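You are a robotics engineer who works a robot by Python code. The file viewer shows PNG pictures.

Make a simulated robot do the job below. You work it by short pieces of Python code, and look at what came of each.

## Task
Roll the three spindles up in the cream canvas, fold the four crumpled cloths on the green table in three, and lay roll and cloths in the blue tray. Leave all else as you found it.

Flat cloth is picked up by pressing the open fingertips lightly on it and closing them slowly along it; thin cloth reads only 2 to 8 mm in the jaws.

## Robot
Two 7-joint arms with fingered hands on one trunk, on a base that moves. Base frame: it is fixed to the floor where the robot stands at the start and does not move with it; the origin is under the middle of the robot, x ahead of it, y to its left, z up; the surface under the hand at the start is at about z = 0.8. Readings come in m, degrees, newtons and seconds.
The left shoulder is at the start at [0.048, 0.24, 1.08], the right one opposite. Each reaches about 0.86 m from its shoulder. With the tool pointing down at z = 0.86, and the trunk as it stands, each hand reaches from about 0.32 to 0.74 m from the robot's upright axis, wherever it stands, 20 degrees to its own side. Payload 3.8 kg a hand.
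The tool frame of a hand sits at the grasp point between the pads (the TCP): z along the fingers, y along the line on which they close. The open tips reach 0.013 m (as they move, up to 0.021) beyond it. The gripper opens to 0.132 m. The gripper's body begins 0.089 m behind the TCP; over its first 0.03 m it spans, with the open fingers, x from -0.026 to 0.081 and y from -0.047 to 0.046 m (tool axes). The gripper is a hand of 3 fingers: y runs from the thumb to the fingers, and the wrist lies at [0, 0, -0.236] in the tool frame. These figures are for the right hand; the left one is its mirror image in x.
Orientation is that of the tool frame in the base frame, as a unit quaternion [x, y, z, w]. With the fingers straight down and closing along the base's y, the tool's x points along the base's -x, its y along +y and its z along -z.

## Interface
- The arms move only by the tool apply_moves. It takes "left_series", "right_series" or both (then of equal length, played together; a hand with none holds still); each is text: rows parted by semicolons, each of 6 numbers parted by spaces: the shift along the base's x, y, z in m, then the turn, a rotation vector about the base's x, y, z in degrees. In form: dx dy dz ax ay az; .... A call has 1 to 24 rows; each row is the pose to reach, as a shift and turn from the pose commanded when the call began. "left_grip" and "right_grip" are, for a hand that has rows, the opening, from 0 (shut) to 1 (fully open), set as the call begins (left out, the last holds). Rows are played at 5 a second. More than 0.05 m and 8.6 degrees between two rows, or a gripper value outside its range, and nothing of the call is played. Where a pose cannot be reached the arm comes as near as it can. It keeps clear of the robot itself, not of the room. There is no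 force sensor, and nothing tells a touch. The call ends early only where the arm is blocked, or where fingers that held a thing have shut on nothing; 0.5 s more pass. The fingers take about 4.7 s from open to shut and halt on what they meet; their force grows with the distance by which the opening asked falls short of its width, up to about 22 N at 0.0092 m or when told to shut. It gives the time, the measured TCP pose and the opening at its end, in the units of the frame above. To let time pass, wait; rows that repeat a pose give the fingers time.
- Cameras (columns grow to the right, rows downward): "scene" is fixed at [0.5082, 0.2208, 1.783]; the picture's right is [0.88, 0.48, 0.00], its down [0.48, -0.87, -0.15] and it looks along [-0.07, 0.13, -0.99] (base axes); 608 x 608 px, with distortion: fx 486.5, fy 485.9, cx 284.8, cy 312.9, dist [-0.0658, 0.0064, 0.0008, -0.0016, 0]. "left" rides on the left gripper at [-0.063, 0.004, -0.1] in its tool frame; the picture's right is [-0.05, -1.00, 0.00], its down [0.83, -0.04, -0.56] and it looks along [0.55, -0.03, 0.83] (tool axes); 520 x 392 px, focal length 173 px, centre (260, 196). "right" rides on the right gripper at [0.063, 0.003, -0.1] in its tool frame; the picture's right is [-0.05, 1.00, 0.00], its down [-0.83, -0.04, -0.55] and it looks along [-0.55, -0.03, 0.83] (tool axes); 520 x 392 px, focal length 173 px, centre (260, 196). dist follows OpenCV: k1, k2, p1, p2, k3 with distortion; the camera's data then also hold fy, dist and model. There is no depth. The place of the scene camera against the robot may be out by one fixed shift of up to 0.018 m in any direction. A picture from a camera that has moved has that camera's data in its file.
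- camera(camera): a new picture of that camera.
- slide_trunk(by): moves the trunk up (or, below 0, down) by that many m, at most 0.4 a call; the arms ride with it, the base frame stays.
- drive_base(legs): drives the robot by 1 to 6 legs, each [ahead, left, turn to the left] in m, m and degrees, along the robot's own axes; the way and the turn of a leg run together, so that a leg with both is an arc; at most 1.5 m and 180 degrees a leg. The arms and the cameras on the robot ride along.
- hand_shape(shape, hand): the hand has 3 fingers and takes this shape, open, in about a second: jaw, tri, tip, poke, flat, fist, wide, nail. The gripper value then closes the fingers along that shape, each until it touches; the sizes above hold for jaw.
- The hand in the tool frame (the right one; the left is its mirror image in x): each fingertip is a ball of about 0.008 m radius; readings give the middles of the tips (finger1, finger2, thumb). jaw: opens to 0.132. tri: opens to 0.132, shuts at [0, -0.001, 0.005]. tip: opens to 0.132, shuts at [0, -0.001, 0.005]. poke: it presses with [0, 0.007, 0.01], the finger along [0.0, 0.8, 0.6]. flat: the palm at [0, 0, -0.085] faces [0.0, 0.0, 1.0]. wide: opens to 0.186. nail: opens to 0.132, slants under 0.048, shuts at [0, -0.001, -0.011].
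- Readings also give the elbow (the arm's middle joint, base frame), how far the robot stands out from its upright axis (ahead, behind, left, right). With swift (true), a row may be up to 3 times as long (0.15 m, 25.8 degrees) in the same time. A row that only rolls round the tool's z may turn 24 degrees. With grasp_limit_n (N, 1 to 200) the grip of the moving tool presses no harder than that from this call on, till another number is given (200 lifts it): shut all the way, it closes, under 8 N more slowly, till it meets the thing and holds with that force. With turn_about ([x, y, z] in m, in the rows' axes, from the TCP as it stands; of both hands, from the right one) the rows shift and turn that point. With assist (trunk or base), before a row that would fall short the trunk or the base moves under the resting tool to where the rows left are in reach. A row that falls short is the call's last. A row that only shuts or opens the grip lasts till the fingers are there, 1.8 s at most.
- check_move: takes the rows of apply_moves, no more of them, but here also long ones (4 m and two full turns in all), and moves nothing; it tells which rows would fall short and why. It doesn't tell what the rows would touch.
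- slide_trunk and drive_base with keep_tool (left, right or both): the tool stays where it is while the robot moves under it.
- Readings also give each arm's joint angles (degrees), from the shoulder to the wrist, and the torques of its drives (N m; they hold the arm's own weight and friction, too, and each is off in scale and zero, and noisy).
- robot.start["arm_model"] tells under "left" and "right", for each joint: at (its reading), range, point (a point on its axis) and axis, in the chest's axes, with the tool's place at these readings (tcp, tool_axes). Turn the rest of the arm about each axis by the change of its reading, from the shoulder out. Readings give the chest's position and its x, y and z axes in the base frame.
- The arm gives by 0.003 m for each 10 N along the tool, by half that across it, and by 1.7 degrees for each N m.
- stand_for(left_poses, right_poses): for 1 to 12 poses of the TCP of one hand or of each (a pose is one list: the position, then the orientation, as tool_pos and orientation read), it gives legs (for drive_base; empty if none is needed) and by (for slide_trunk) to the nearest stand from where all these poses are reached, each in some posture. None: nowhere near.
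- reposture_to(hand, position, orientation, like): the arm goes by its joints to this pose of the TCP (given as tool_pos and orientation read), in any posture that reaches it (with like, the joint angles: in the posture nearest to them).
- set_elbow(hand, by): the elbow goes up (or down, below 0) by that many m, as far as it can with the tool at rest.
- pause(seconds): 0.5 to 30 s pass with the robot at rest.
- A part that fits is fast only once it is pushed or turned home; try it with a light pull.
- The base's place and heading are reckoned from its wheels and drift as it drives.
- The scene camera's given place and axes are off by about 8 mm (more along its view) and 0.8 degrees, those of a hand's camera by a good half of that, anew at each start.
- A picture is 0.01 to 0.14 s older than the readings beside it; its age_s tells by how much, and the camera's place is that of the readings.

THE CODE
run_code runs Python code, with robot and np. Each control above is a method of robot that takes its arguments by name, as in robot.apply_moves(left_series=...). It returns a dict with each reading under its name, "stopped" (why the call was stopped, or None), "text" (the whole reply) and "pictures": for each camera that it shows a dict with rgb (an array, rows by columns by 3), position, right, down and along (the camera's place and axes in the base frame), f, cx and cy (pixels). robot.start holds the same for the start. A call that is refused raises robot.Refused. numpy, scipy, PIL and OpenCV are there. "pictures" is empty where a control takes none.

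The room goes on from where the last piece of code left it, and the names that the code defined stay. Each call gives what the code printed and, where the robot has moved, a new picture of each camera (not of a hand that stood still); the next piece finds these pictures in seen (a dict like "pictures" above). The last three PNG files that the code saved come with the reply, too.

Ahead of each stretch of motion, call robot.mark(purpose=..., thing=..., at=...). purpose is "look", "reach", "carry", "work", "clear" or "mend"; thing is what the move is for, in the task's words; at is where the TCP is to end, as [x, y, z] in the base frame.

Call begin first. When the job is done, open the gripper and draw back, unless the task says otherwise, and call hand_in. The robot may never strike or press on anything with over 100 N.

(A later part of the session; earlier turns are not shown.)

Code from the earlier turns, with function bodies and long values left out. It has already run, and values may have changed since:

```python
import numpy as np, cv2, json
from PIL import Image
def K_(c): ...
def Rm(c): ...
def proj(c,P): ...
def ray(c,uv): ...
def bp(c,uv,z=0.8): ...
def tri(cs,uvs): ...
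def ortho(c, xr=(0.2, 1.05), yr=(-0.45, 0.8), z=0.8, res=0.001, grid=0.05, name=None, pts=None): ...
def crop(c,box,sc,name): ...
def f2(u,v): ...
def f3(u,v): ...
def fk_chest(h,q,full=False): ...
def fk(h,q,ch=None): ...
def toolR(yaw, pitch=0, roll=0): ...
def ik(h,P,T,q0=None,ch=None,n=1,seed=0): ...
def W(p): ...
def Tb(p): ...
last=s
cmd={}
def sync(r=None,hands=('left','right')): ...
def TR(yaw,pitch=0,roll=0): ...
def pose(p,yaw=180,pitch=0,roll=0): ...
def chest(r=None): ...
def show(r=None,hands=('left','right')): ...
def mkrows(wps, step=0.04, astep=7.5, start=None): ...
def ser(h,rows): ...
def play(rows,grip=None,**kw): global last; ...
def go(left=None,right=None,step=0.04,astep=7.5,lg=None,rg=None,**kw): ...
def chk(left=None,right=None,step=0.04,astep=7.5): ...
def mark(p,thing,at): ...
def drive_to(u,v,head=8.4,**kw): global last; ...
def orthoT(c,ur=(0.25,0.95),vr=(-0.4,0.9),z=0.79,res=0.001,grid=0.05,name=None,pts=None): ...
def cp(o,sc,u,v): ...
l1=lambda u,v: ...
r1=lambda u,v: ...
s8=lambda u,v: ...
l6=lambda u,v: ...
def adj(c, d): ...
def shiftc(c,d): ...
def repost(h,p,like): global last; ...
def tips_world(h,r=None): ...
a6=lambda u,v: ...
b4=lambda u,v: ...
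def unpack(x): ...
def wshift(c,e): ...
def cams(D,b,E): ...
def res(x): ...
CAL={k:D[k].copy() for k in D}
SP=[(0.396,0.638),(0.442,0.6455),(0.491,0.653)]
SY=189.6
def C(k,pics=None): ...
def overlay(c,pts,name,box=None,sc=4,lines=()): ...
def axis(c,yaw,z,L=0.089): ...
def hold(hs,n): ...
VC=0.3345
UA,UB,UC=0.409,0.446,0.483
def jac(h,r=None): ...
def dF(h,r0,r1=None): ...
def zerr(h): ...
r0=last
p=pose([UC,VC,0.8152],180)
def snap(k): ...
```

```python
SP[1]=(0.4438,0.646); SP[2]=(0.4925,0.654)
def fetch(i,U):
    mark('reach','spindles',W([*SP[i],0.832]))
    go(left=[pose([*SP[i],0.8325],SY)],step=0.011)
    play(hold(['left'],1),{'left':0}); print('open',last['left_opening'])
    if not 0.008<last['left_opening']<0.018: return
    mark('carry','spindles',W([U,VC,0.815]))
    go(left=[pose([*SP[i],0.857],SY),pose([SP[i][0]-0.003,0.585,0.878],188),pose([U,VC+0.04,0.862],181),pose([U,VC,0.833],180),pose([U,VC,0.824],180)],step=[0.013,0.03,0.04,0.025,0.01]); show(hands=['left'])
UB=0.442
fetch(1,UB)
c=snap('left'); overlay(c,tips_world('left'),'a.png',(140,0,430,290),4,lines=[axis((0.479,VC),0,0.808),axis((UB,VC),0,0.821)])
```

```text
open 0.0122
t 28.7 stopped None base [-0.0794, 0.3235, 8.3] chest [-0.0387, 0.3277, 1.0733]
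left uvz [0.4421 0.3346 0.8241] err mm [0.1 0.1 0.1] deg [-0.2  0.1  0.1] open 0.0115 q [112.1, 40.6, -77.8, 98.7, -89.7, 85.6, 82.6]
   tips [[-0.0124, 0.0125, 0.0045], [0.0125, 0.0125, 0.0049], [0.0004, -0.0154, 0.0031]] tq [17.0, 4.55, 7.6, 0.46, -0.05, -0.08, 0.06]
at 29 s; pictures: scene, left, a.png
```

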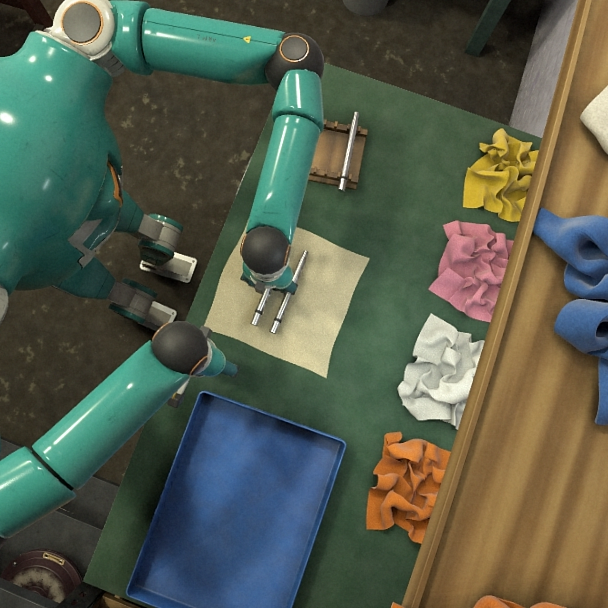

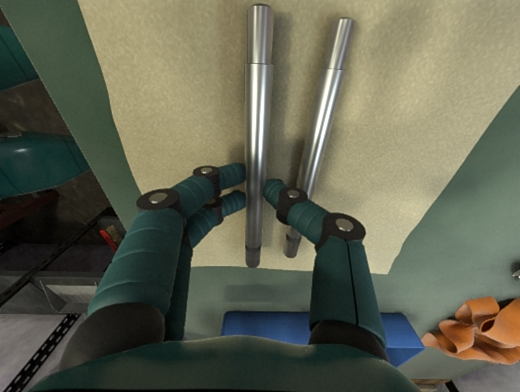

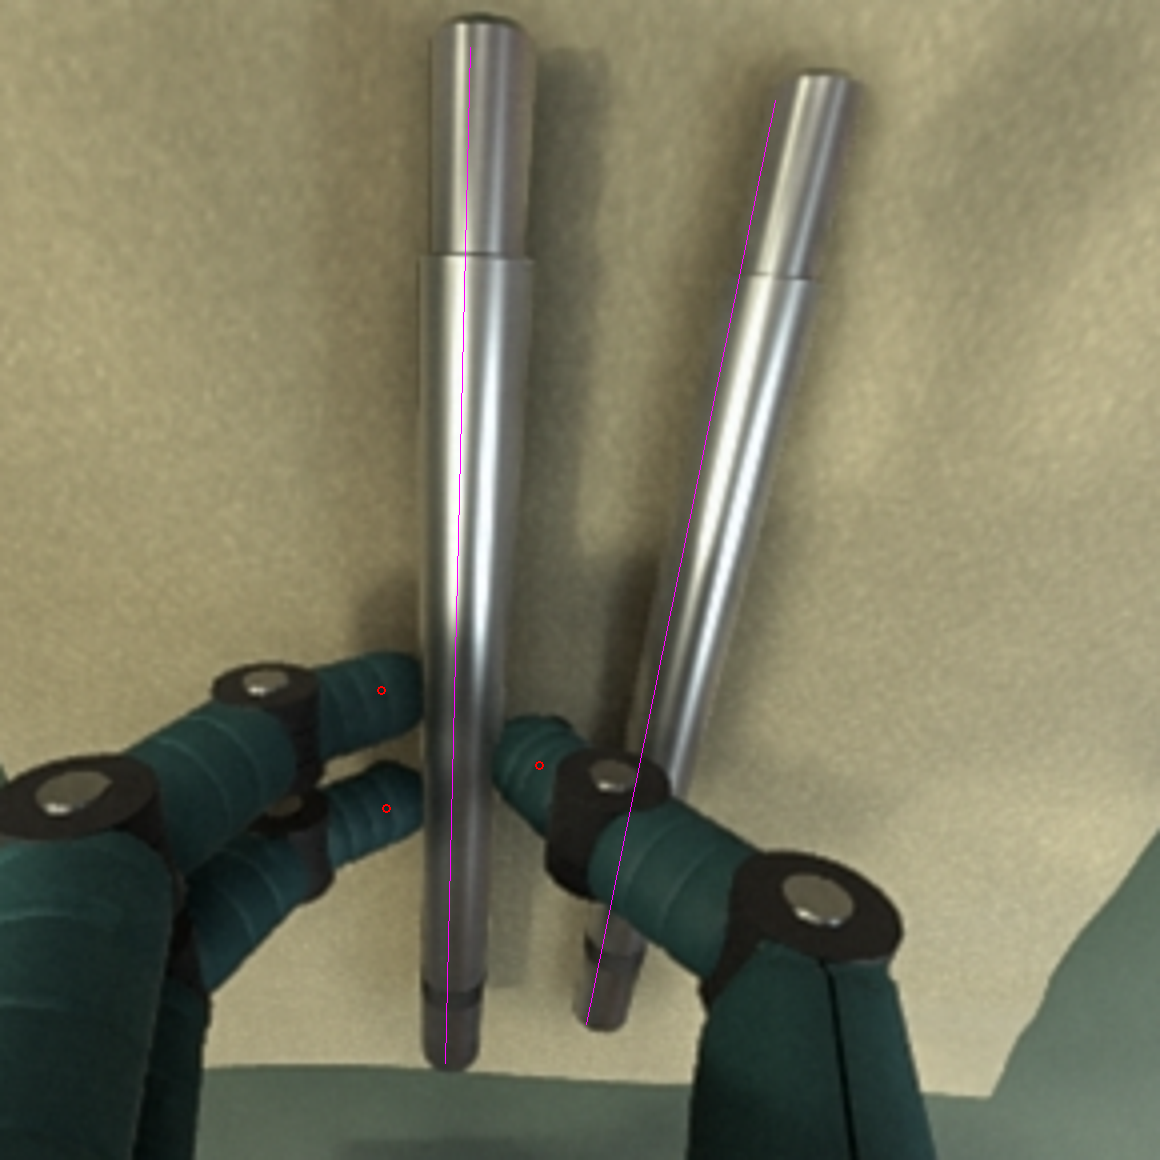

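```python
def put(U,yaw=179.5):
    mark('carry','spindles',W([U,VC,0.815]))
    go(left=[pose([U,VC,0.8148],yaw)],step=0.005); print('zerr',zerr('left'))
    mark('clear','spindles',W([U,VC,0.84]))
    play(hold(['left'],2),{'left':0.175}); print(last['left_opening'])
UB=0.4475; put(UB)
mark('reach','spindles',W([*SP[2],0.832]))
go(left=[pose([UB,VC,0.838],180),pose([UB+0.004,VC+0.05,0.865],181),pose([0.49,0.605,0.878],188),pose([*SP[2],0.858],SY)],step=[0.012,0.03,0.045,0.025]); show(hands=['left'])
overlay(snap('left'),tips_world('left'),'a.png',(140,0,430,260),4,lines=[axis(c,9.6,0.829) for c in SP[2:]])
_=orthoT(snap('scene'),(0.3,0.66),(0.15,0.52),z=0.808,res=0.0004,grid=0.02,name='o.png')
```

```text
zerr -0.29999999999996696
0.0229
t 34.0 stopped None base [-0.0794, 0.3235, 8.3] chest [-0.039, 0.3276, 1.0737]
left uvz [0.4919 0.6541 0.8584] err mm [-0.6  0.1  0.4] deg [-0.2  0.2 -0. ] open 0.0233 q [101.1, 82.9, -72.2, 99.3, -83.1, 85.3, 49.5]
   tips [[-0.0122, 0.0184, 0.0053], [0.0122, 0.0191, 0.0048], [0.0002, -0.0205, 0.0041]] tq [12.35, 5.5, 6.4, -0.18, -0.09, 0.05, 0.09]
at 34 s; pictures: scene, left, a.png, o.png
```

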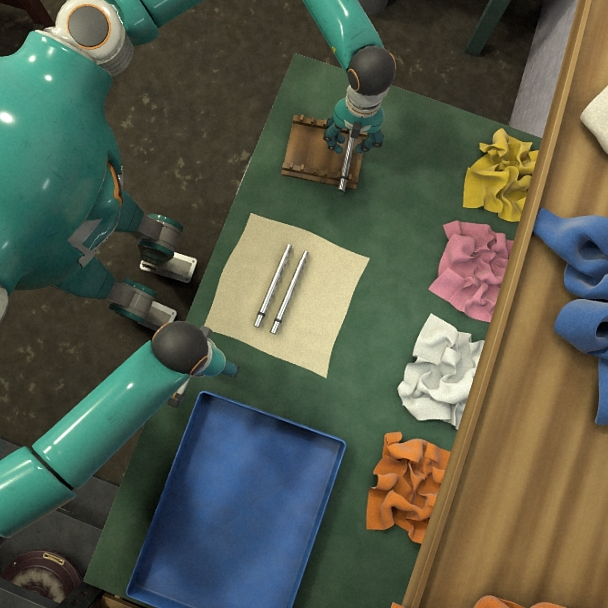

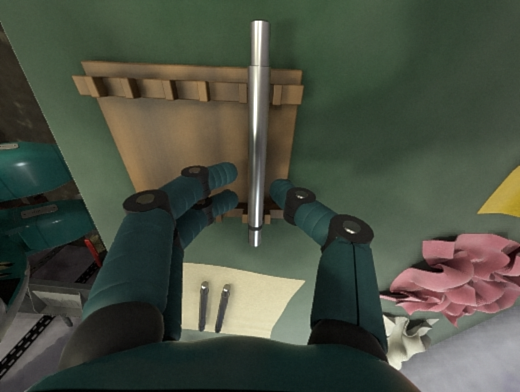

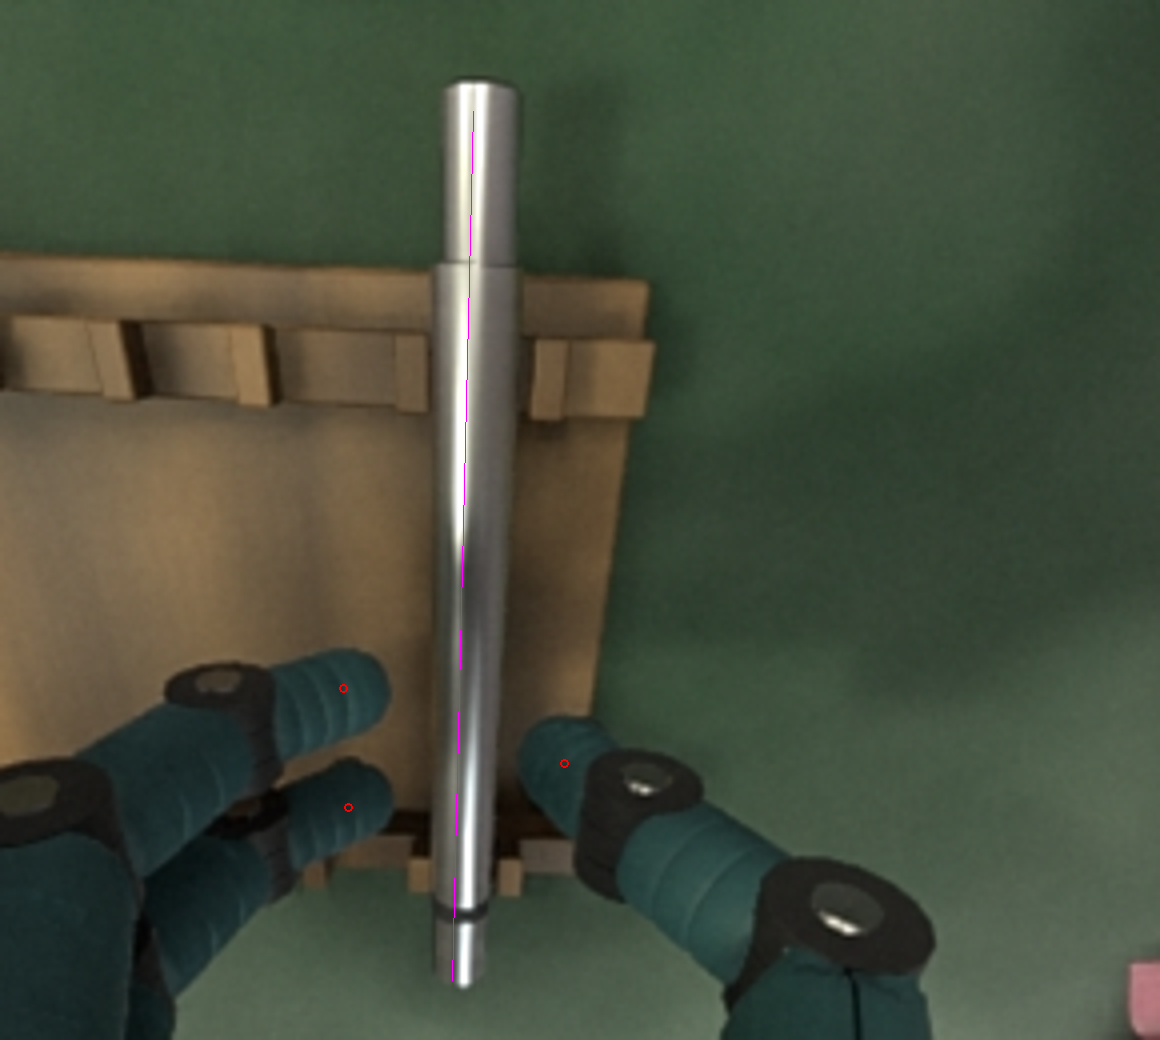

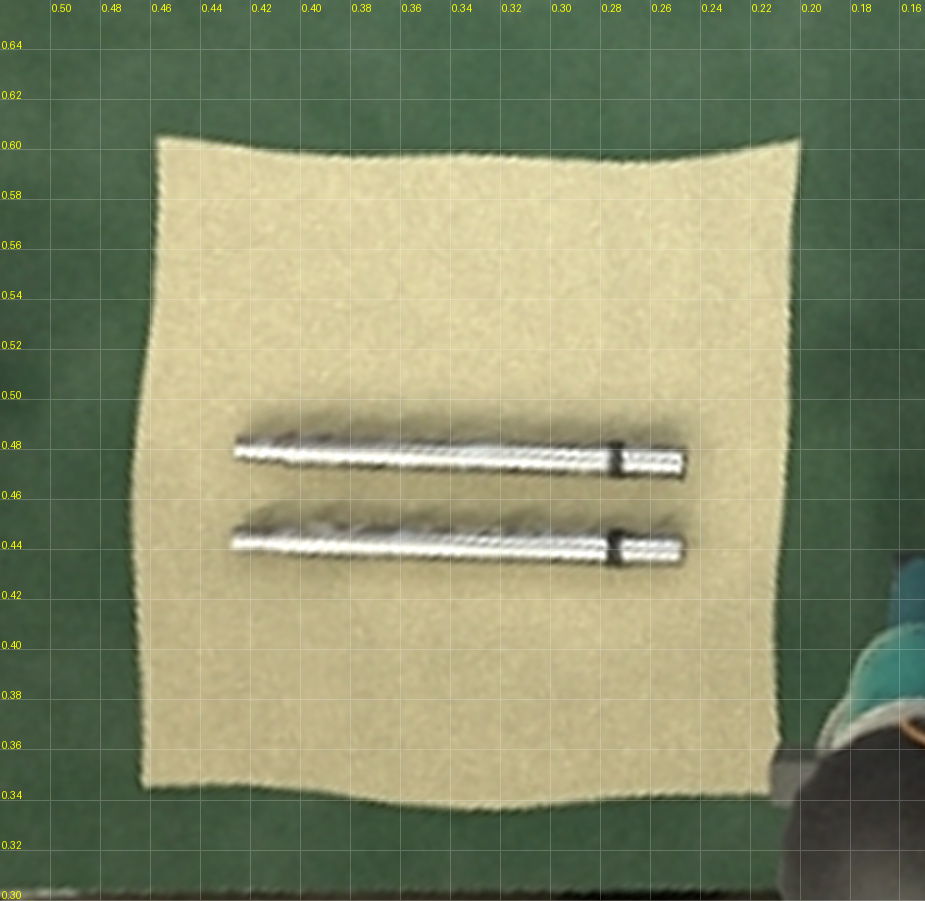

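```python
SP[2]=(0.4935,0.654); UA=0.409
fetch(2,UA)
if 0.008<last['left_opening']<0.018:
    put(UA)
    mark('reach','cream canvas',W([0.371,0.402,0.813]))
    go(left=[pose([UA,VC,0.836],180),pose([0.395,0.37,0.846],180),pose([0.371,0.402,0.832],180,-1.3)],
       right=[pose([0.386,0.175,0.89],180),pose([0.375,0.235,0.862],180),pose([0.365,0.268,0.832],180,-1.3)],step=[0.012,0.03,0.02],rg=0.18); show()
    cl,cr=snap('left'),snap('right')
    _=orthoT(cl,(0.3,0.52),(0.25,0.5),z=0.8006,res=0.0003,grid=0.02,name='a.png')
    _=orthoT(cr,(0.3,0.52),(0.17,0.42),z=0.8006,res=0.0003,grid=0.02,name='b.png')
```

```text
open 0.0111
t 39.3 stopped None base [-0.0794, 0.3235, 8.3] chest [-0.039, 0.3277, 1.0741]
left uvz [0.4083 0.3341 0.8235] err mm [-0.7 -0.4 -0.5] deg [-0.1 -0.2  0.1] open 0.0107 q [111.5, 41.4, -77.7, 106.1, -90.7, 85.7, 89.1]
   tips [[-0.0118, 0.0127, 0.0047], [0.0123, 0.0131, 0.0052], [-0.0003, -0.0142, 0.0038]] tq [15.47, 4.32, 7.39, 0.33, -0.03, -0.02, 0.08]
zerr -0.09999999999998899
0.0215
t 43.3 stopped None base [-0.0794, 0.3235, 8.3] chest [-0.0389, 0.3277, 1.0731]
left uvz [0.3701 0.4026 0.8321] err mm [-0.9  0.6  0.1] deg [-0.  -0.2  0.1] open 0.0215 q [108.7, 54.1, -75.5, 120.9, -88.9, 86.3, 91.0]
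   tips [[-0.0123, 0.0188, 0.0057], [0.0117, 0.0185, 0.0049], [0.0003, -0.021, 0.0043]] tq [13.55, 3.04, 5.9, 0.15, 0.1, 0.08, 0.02]
right uvz [0.3645 0.2689 0.8323] err mm [-0.5  0.9  0.3] deg [-0.1  0.1  0. ] open 0.0237 q [137.9, 50.7, -109.7, 120.5, -75.7, 59.7, 88.9]
   tips [[0.0116, 0.0202, 0.0049], [-0.0119, 0.0206, 0.0054], [0.0004, -0.021, 0.0043]] tq [11.72, 2.51, 5.76, -2.6, -0.19, -0.01, -0.16]
at 43 s; pictures: scene, right, left, a.png, b.png
```

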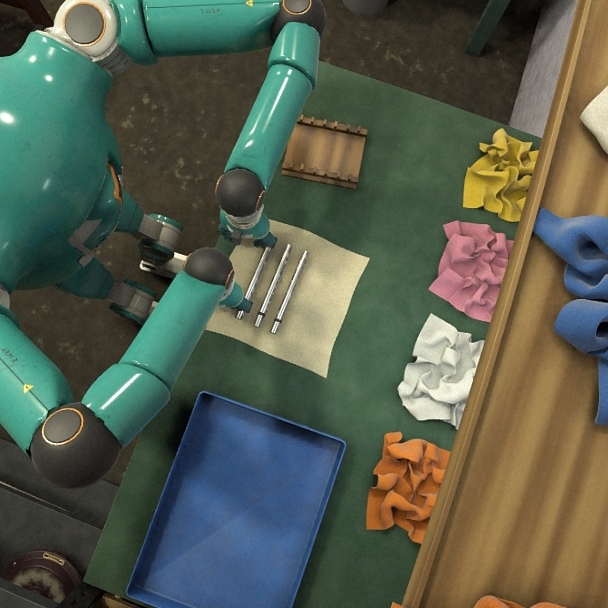

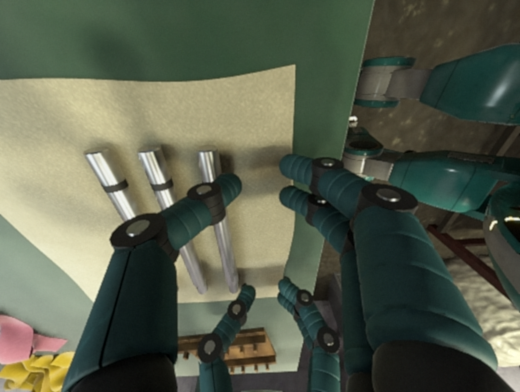

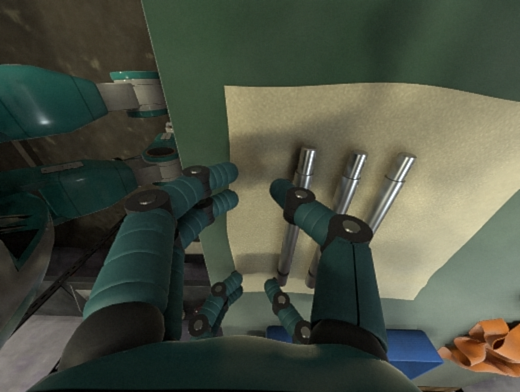

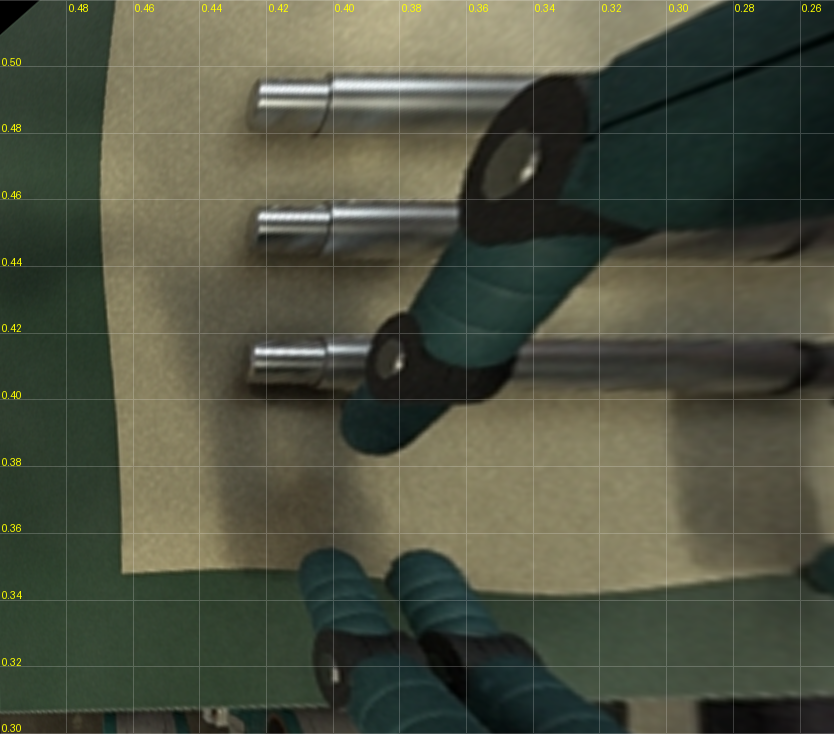

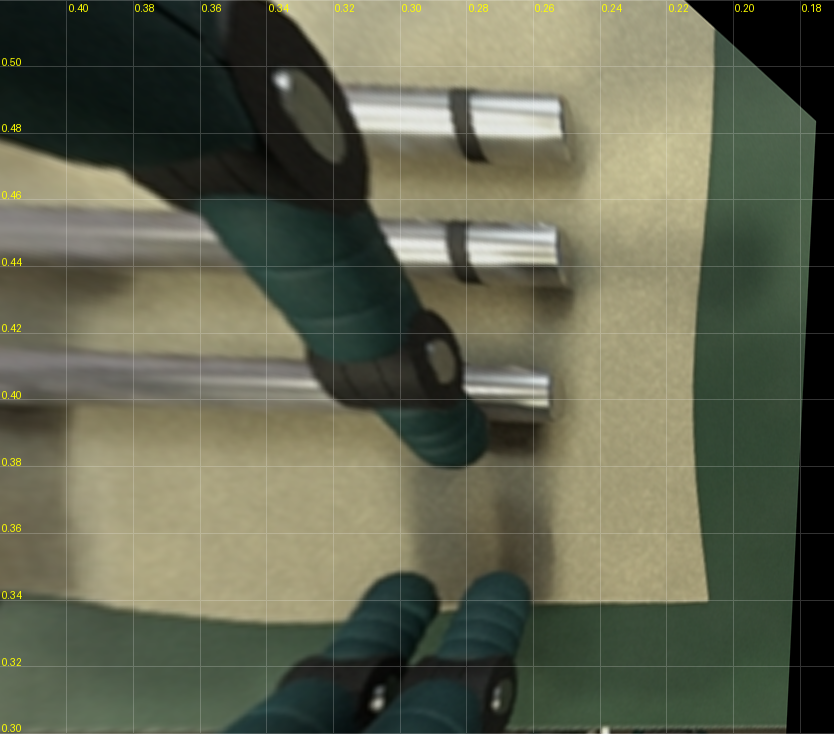

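```python
def tp(h):  # commanded position in table frame
    return Tb(cmd[h][0])
def shifted(h,d): return (cmd[h][0]+W(d),cmd[h][1])
def touch(hs,dz=0.0015,want=1.0,maxn=8):
    # lower each hand in small steps until its measured height lags the command
    for i in range(maxn):
        todo=[h for h in hs if zerr(h)<want]
        if not todo: break
        play({h:[shifted(h,[0,0,-dz])] for h in todo})
        print({h:(round(cmd[h][0][2],4),round(zerr(h),1)) for h in hs})
mark('reach','cream canvas',W([0.371,0.445,0.813]))
go(left=[pose([0.371,0.438,0.826],180,-1.3),pose([0.371,0.445,0.8145],180,-1.3)],right=[pose([0.3635,0.236,0.826],180,-1.3),pose([0.363,0.2295,0.8145],180,-1.3)],step=[0.02,0.008])
print(zerr('left'),zerr('right'))
touch(['left','right']); show()
```

```text
0.19999999999997797 1.4999999999999458
{'left': (np.float64(0.813), np.float64(1.4)), 'right': (np.float64(0.8145), np.float64(1.4))}
t 45.1 stopped None base [-0.0794, 0.3235, 8.3] chest [-0.039, 0.3278, 1.0736]
left uvz [0.3712 0.4457 0.8144] err mm [0.2 0.7 1.4] deg [ 0.  -0.1  0. ] open 0.0229 q [105.2, 61.4, -76.8, 124.2, -90.9, 83.7, 86.4]
   tips [[-0.0123, 0.0188, 0.0057], [0.0117, 0.0185, 0.0049], [0.0003, -0.021, 0.0043]] tq [11.25, 4.07, 5.26, 0.1, 0.19, -0.07, 0.03]
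right uvz [0.3628 0.2313 0.8159] err mm [-0.2  1.8  1.4] deg [-0.  -0.2  0.2] open 0.0241 q [135.9, 56.5, -112.6, 124.6, -80.6, 58.2, 87.7]
   tips [[0.0116, 0.0202, 0.0049], [-0.0119, 0.0206, 0.0054], [0.0004, -0.021, 0.0043]] tq [10.64, 2.02, 4.03, -0.95, 0.04, 0.58, -0.13]
at 45 s; pictures: scene, right, left
```

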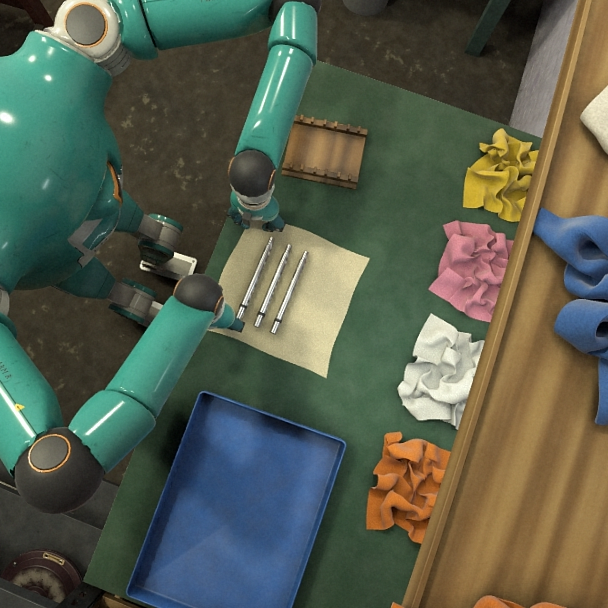

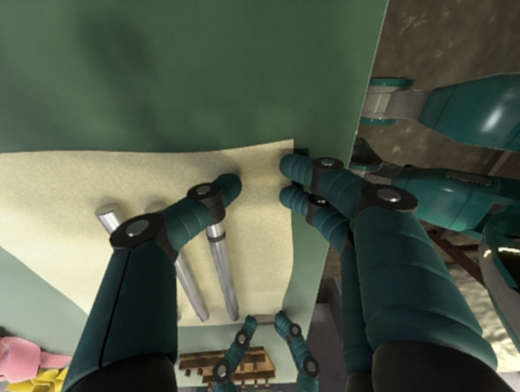

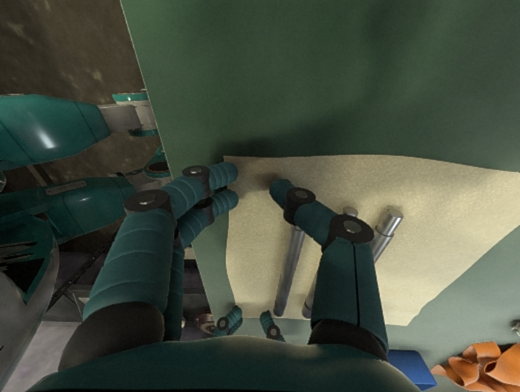

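```python
mark('work','cream canvas',W([0.379,0.445,0.813]))
rows={h:[shifted(h,[d,0,0]) for d in (0.002,0.004,0.006,0.008,0.008,0.008,0.008)] for h in('left','right')}
play(rows,{'left':0,'right':0},grasp_limit_n=14); show()
cl,cr=snap('left'),snap('right')
def both(name='a.png',box=(130,90,390,300),sc=3):
    ims=[]
    for k in('left','right'):
        I=Image.fromarray(robot.camera(camera=k)['pictures'][k]['rgb']).crop(box); ims.append(I.resize((I.size[0]*sc,I.size[1]*sc),Image.BICUBIC))
    O=Image.new('RGB',(ims[0].size[0]*2+6,ims[0].size[1])); O.paste(ims[0],(0,0)); O.paste(ims[1],(ims[0].size[0]+6,0)); O.save(name)
both()
```

```text
t 46.9 stopped None base [-0.0794, 0.3235, 8.3] chest [-0.039, 0.3277, 1.0738]
left uvz [0.3792 0.4456 0.8146] err mm [0.2 0.6 1.6] deg [-0.1 -0.2  0.1] open 0.0 q [105.2, 61.2, -76.7, 122.5, -90.8, 83.7, 85.0]
   tips [[-0.012, 0.0014, 0.005], [0.0123, 0.0018, 0.0051], [0.0005, -0.0042, 0.0041]] tq [11.03, 2.98, 4.5, 0.74, 0.53, 0.18, 0.04]
right uvz [0.371  0.2308 0.8163] err mm [-0.   1.3  1.8] deg [ 0.1 -0.   0.2] open 0.0 q [136.2, 56.3, -113.3, 122.7, -79.3, 57.9, 85.6]
   tips [[0.0123, 0.0023, 0.0061], [-0.0117, 0.0044, 0.005], [-0.0001, -0.0078, 0.0038]] tq [10.09, 1.21, 3.39, -1.79, -0.42, 0.26, -0.1]
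at 47 s; pictures: scene, right, left, a.png
```

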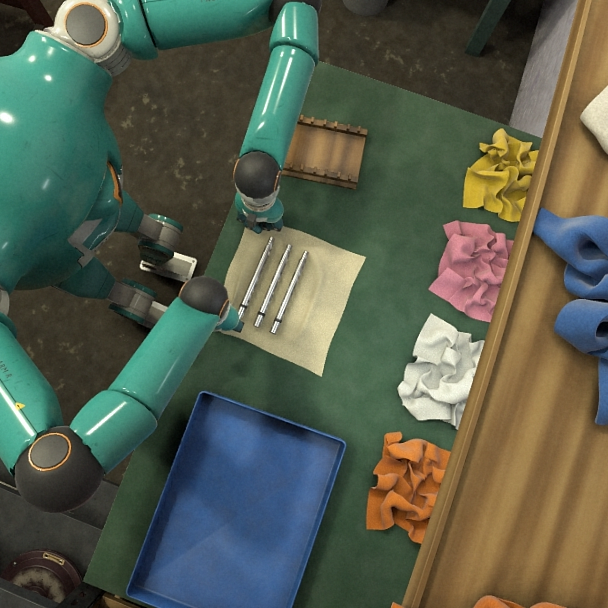

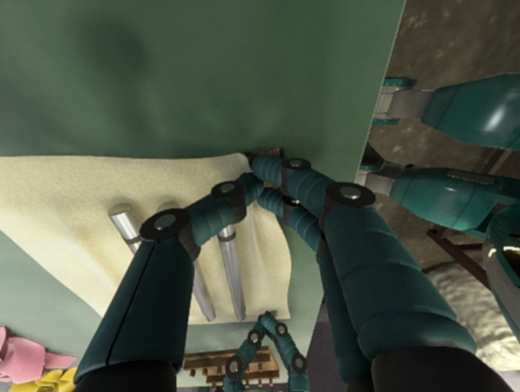

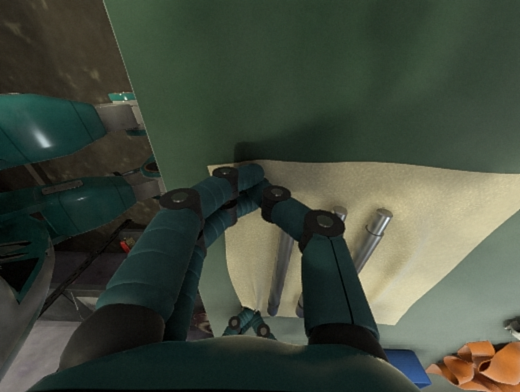

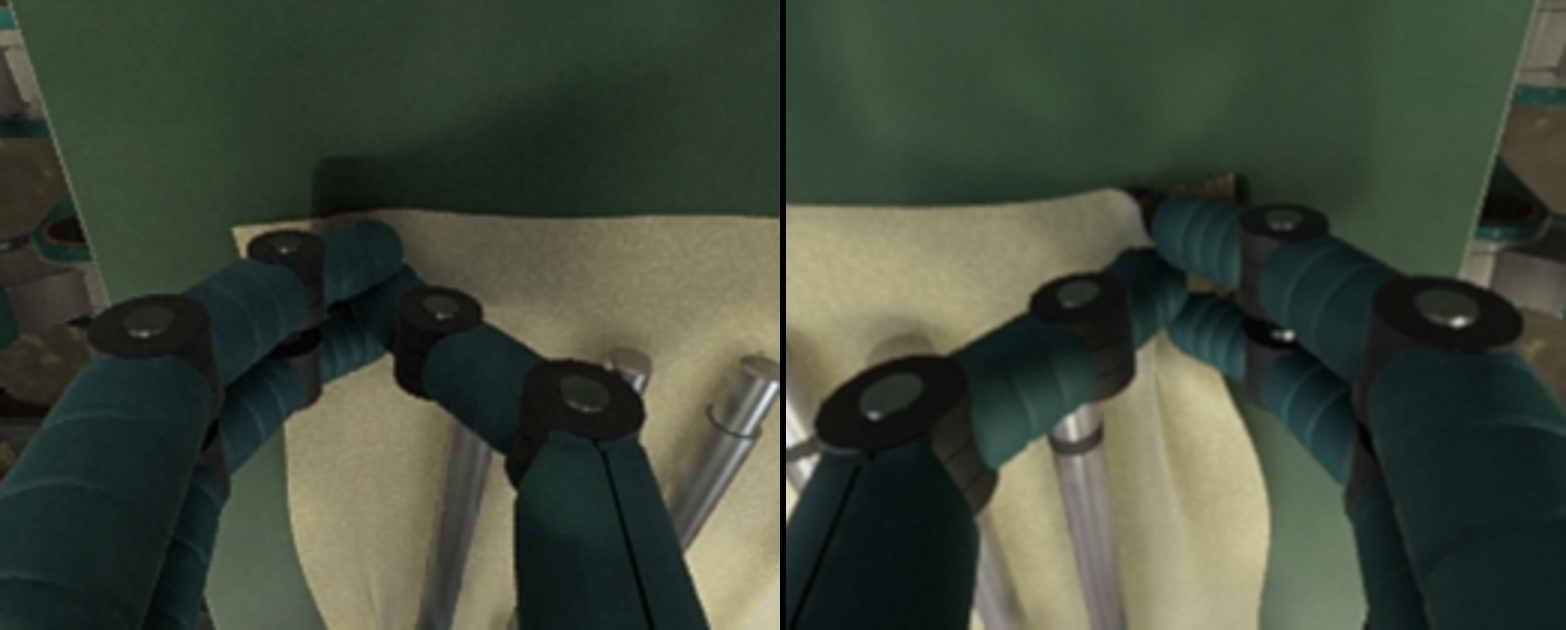

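```python
both('a.png',(195,135,325,245),6)
_=orthoT(snap('scene'),(0.3,0.66),(0.15,0.52),z=0.803,res=0.0004,grid=0.02,name='o.png')
both('b.png',(180,250,340,360),5)
```

```text
at 47 s; pictures: a.png, o.png, b.png
```

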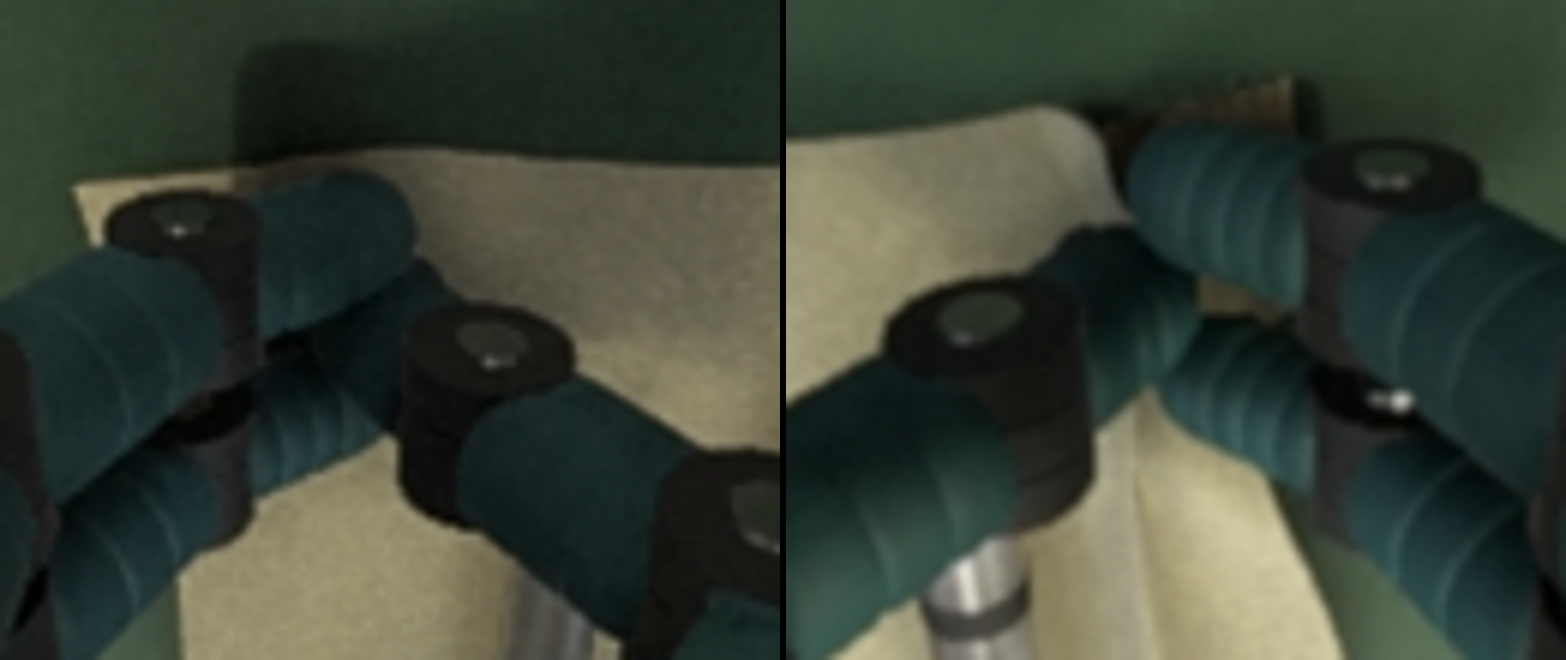

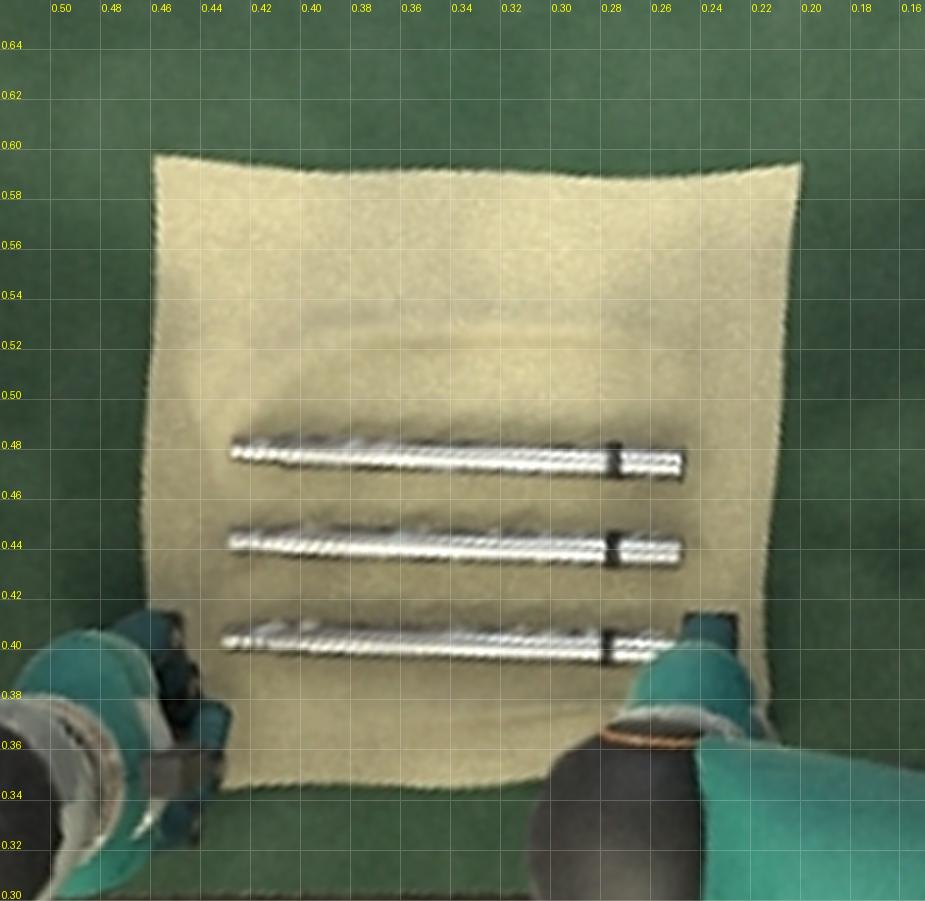

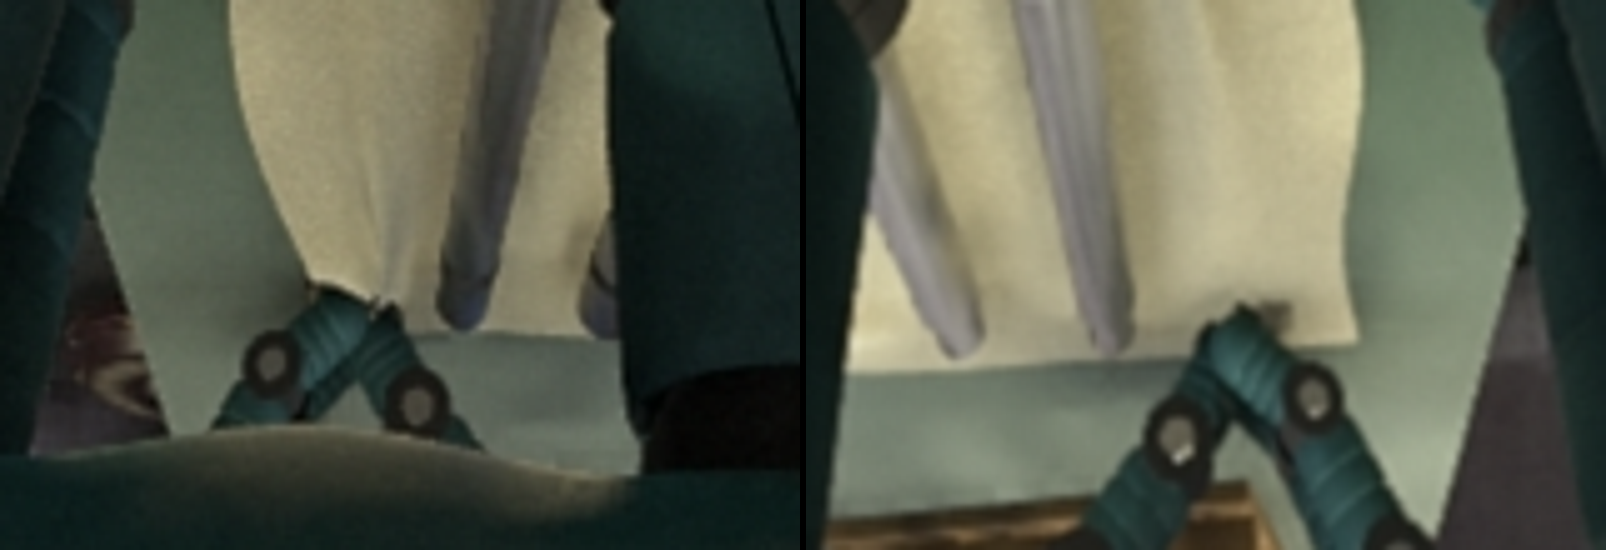

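```python
cl=snap('left'); e=Tb(bp(cl,[cp((195,135),6,74,186),cp((195,135),6,180,600)],0.8006)); print(e)
ue=e[:,0].mean(); U=ue+0.003+0.0225
mark('mend','cream canvas',W([U,0.445,0.812]))
a=pose([0.378,0.445,0.8175],180,-0.5); b=pose([U+0.001,0.445,0.818],180,0); c_=pose([U,0.445,0.818],180,0)
play({'left':[a,a]})
play({'left':[b,c_,c_,c_,c_,pose([U,0.445,0.8145],180,0),pose([U,0.445,0.812],180,0)]},{'left':0.22}); show(hands=['left'])
both('a.png',(195,135,325,245),6)
```

```text
[[0.34501569 0.45730751 0.8006    ]
 [0.35288669 0.38699997 0.8006    ]]
t 49.6 stopped None base [-0.0794, 0.3235, 8.3] chest [-0.0394, 0.3278, 1.0739]
left uvz [0.3738 0.4455 0.8138] err mm [-0.7  0.5  1.8] deg [-0.2  0.   0. ] open 0.0289 q [104.9, 61.4, -76.7, 124.6, -92.2, 83.5, 86.8]
   tips [[-0.0123, 0.0223, 0.0044], [0.0122, 0.0214, 0.0049], [-0.0005, -0.0243, 0.0039]] tq [10.68, 3.72, 4.95, 0.39, -0.1, -0.31, 0.07]
at 50 s; pictures: scene, left, a.png
```

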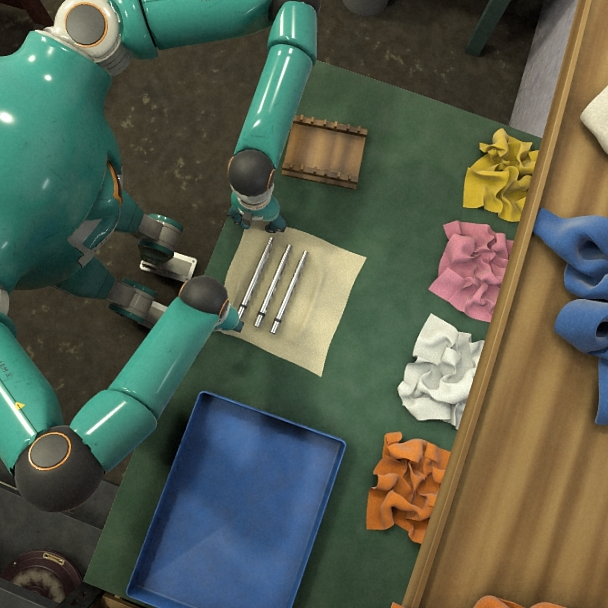

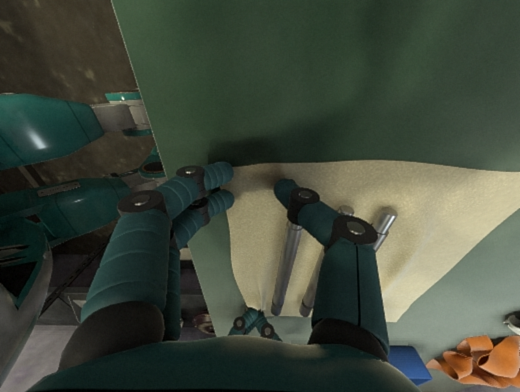

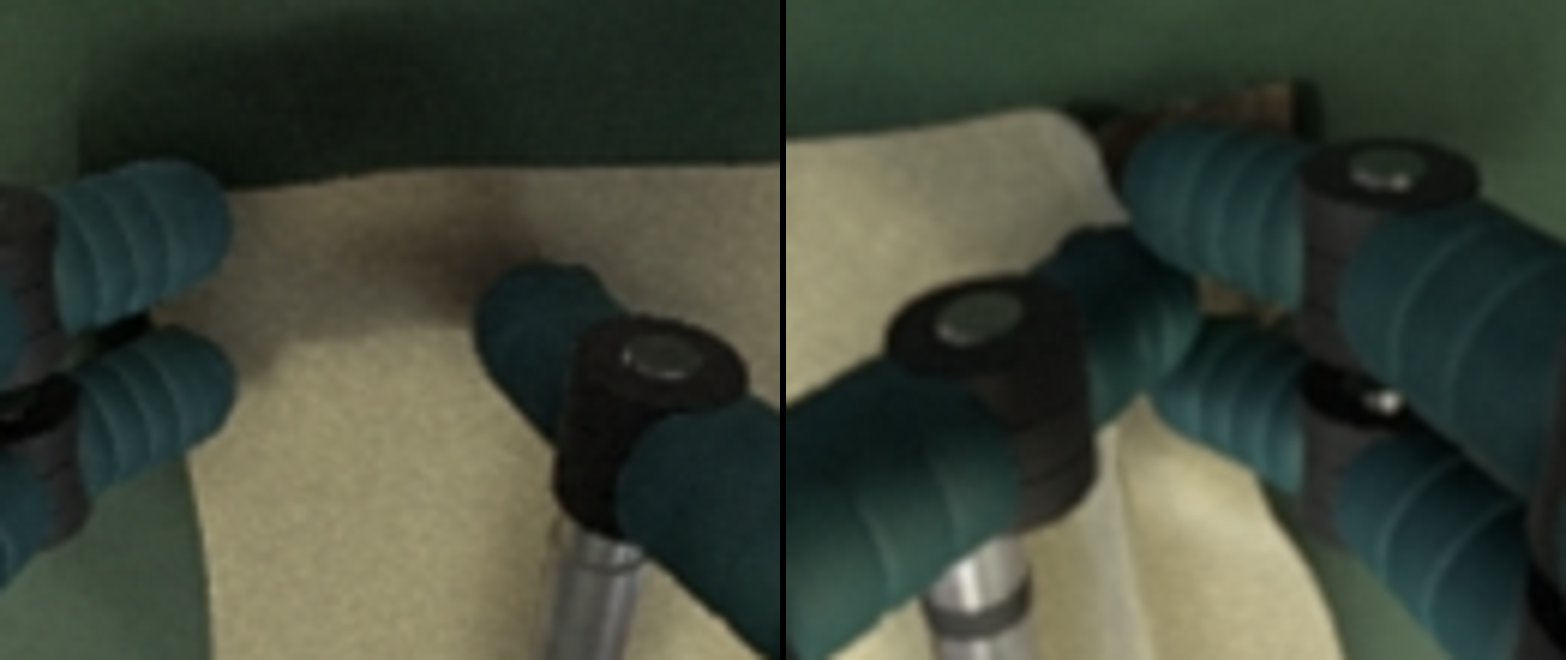

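```python
cl=snap('left')
_=orthoT(cl,(0.32,0.44),(0.36,0.49),z=0.8006,res=0.00015,grid=0.01,name='a.png',pts=Tb(tips_world('left')))
print(Tb(tips_world('left')))
```

```text
[[0.35147738 0.45774828 0.80936995]
 [0.35239305 0.43324755 0.8089389 ]
 [0.39808507 0.44597971 0.80989355]]
at 50 s; pictures: a.png
```

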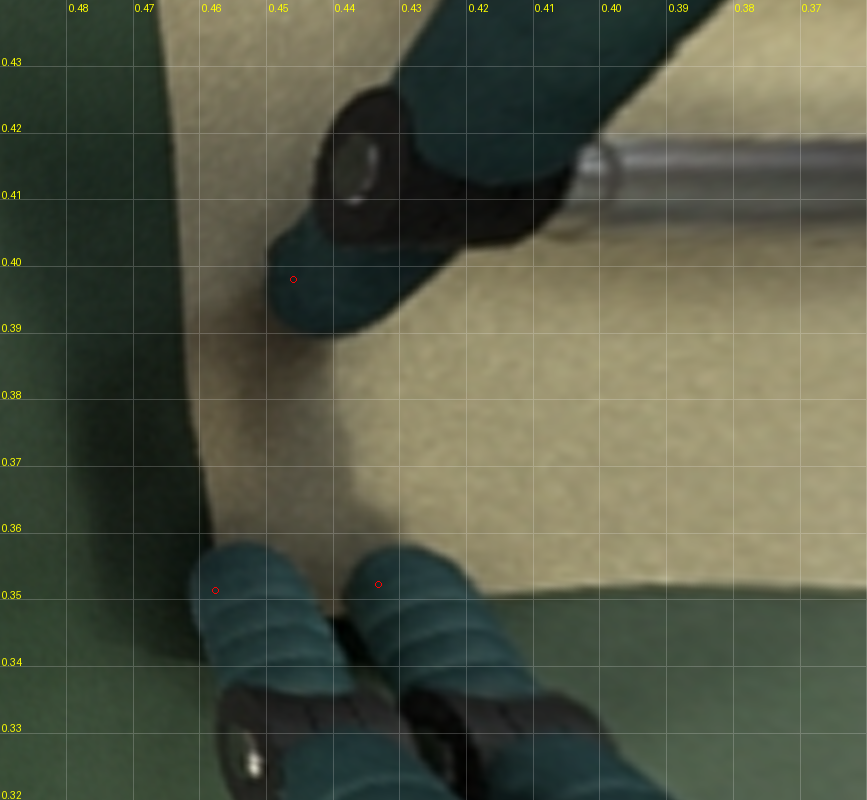

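```python
mark('work','cream canvas',W([0.384,0.444,0.812]))
rows={'left':[shifted('left',[d,-d*0.15,0]) for d in (0.002,0.004,0.006,0.008,0.010,0.010,0.010,0.010)]}
play(rows,{'left':0}); show()
both('a.png',(195,135,325,245),6)
both('b.png',(180,250,340,360),5)
```

```text
t 51.7 stopped None base [-0.0794, 0.3235, 8.3] chest [-0.0394, 0.3277, 1.0739]
left uvz [0.3846 0.4439 0.8143] err mm [0.1 0.4 2.3] deg [-0.2 -0.1  0.1] open 0.0 q [105.1, 60.8, -76.5, 122.3, -92.1, 83.7, 85.3]
   tips [[-0.0126, 0.0066, 0.0053], [0.013, 0.0108, 0.0024], [-0.0004, -0.0022, 0.0028]] tq [10.92, 3.27, 4.39, 0.28, 0.07, -0.2, 0.0]
right uvz [0.3708 0.2309 0.8162] err mm [-0.2  1.4  1.7] deg [ 0.2 -0.1  0.2] open 0.0 q [136.2, 56.2, -113.3, 122.8, -79.4, 57.8, 85.6]
   tips [[0.0123, 0.0023, 0.0061], [-0.0119, 0.0031, 0.0053], [0.0001, -0.006, 0.0033]] tq [10.08, 2.15, 3.97, -1.85, -0.33, 0.34, -0.07]
at 52 s; pictures: scene, left, a.png, b.png
```

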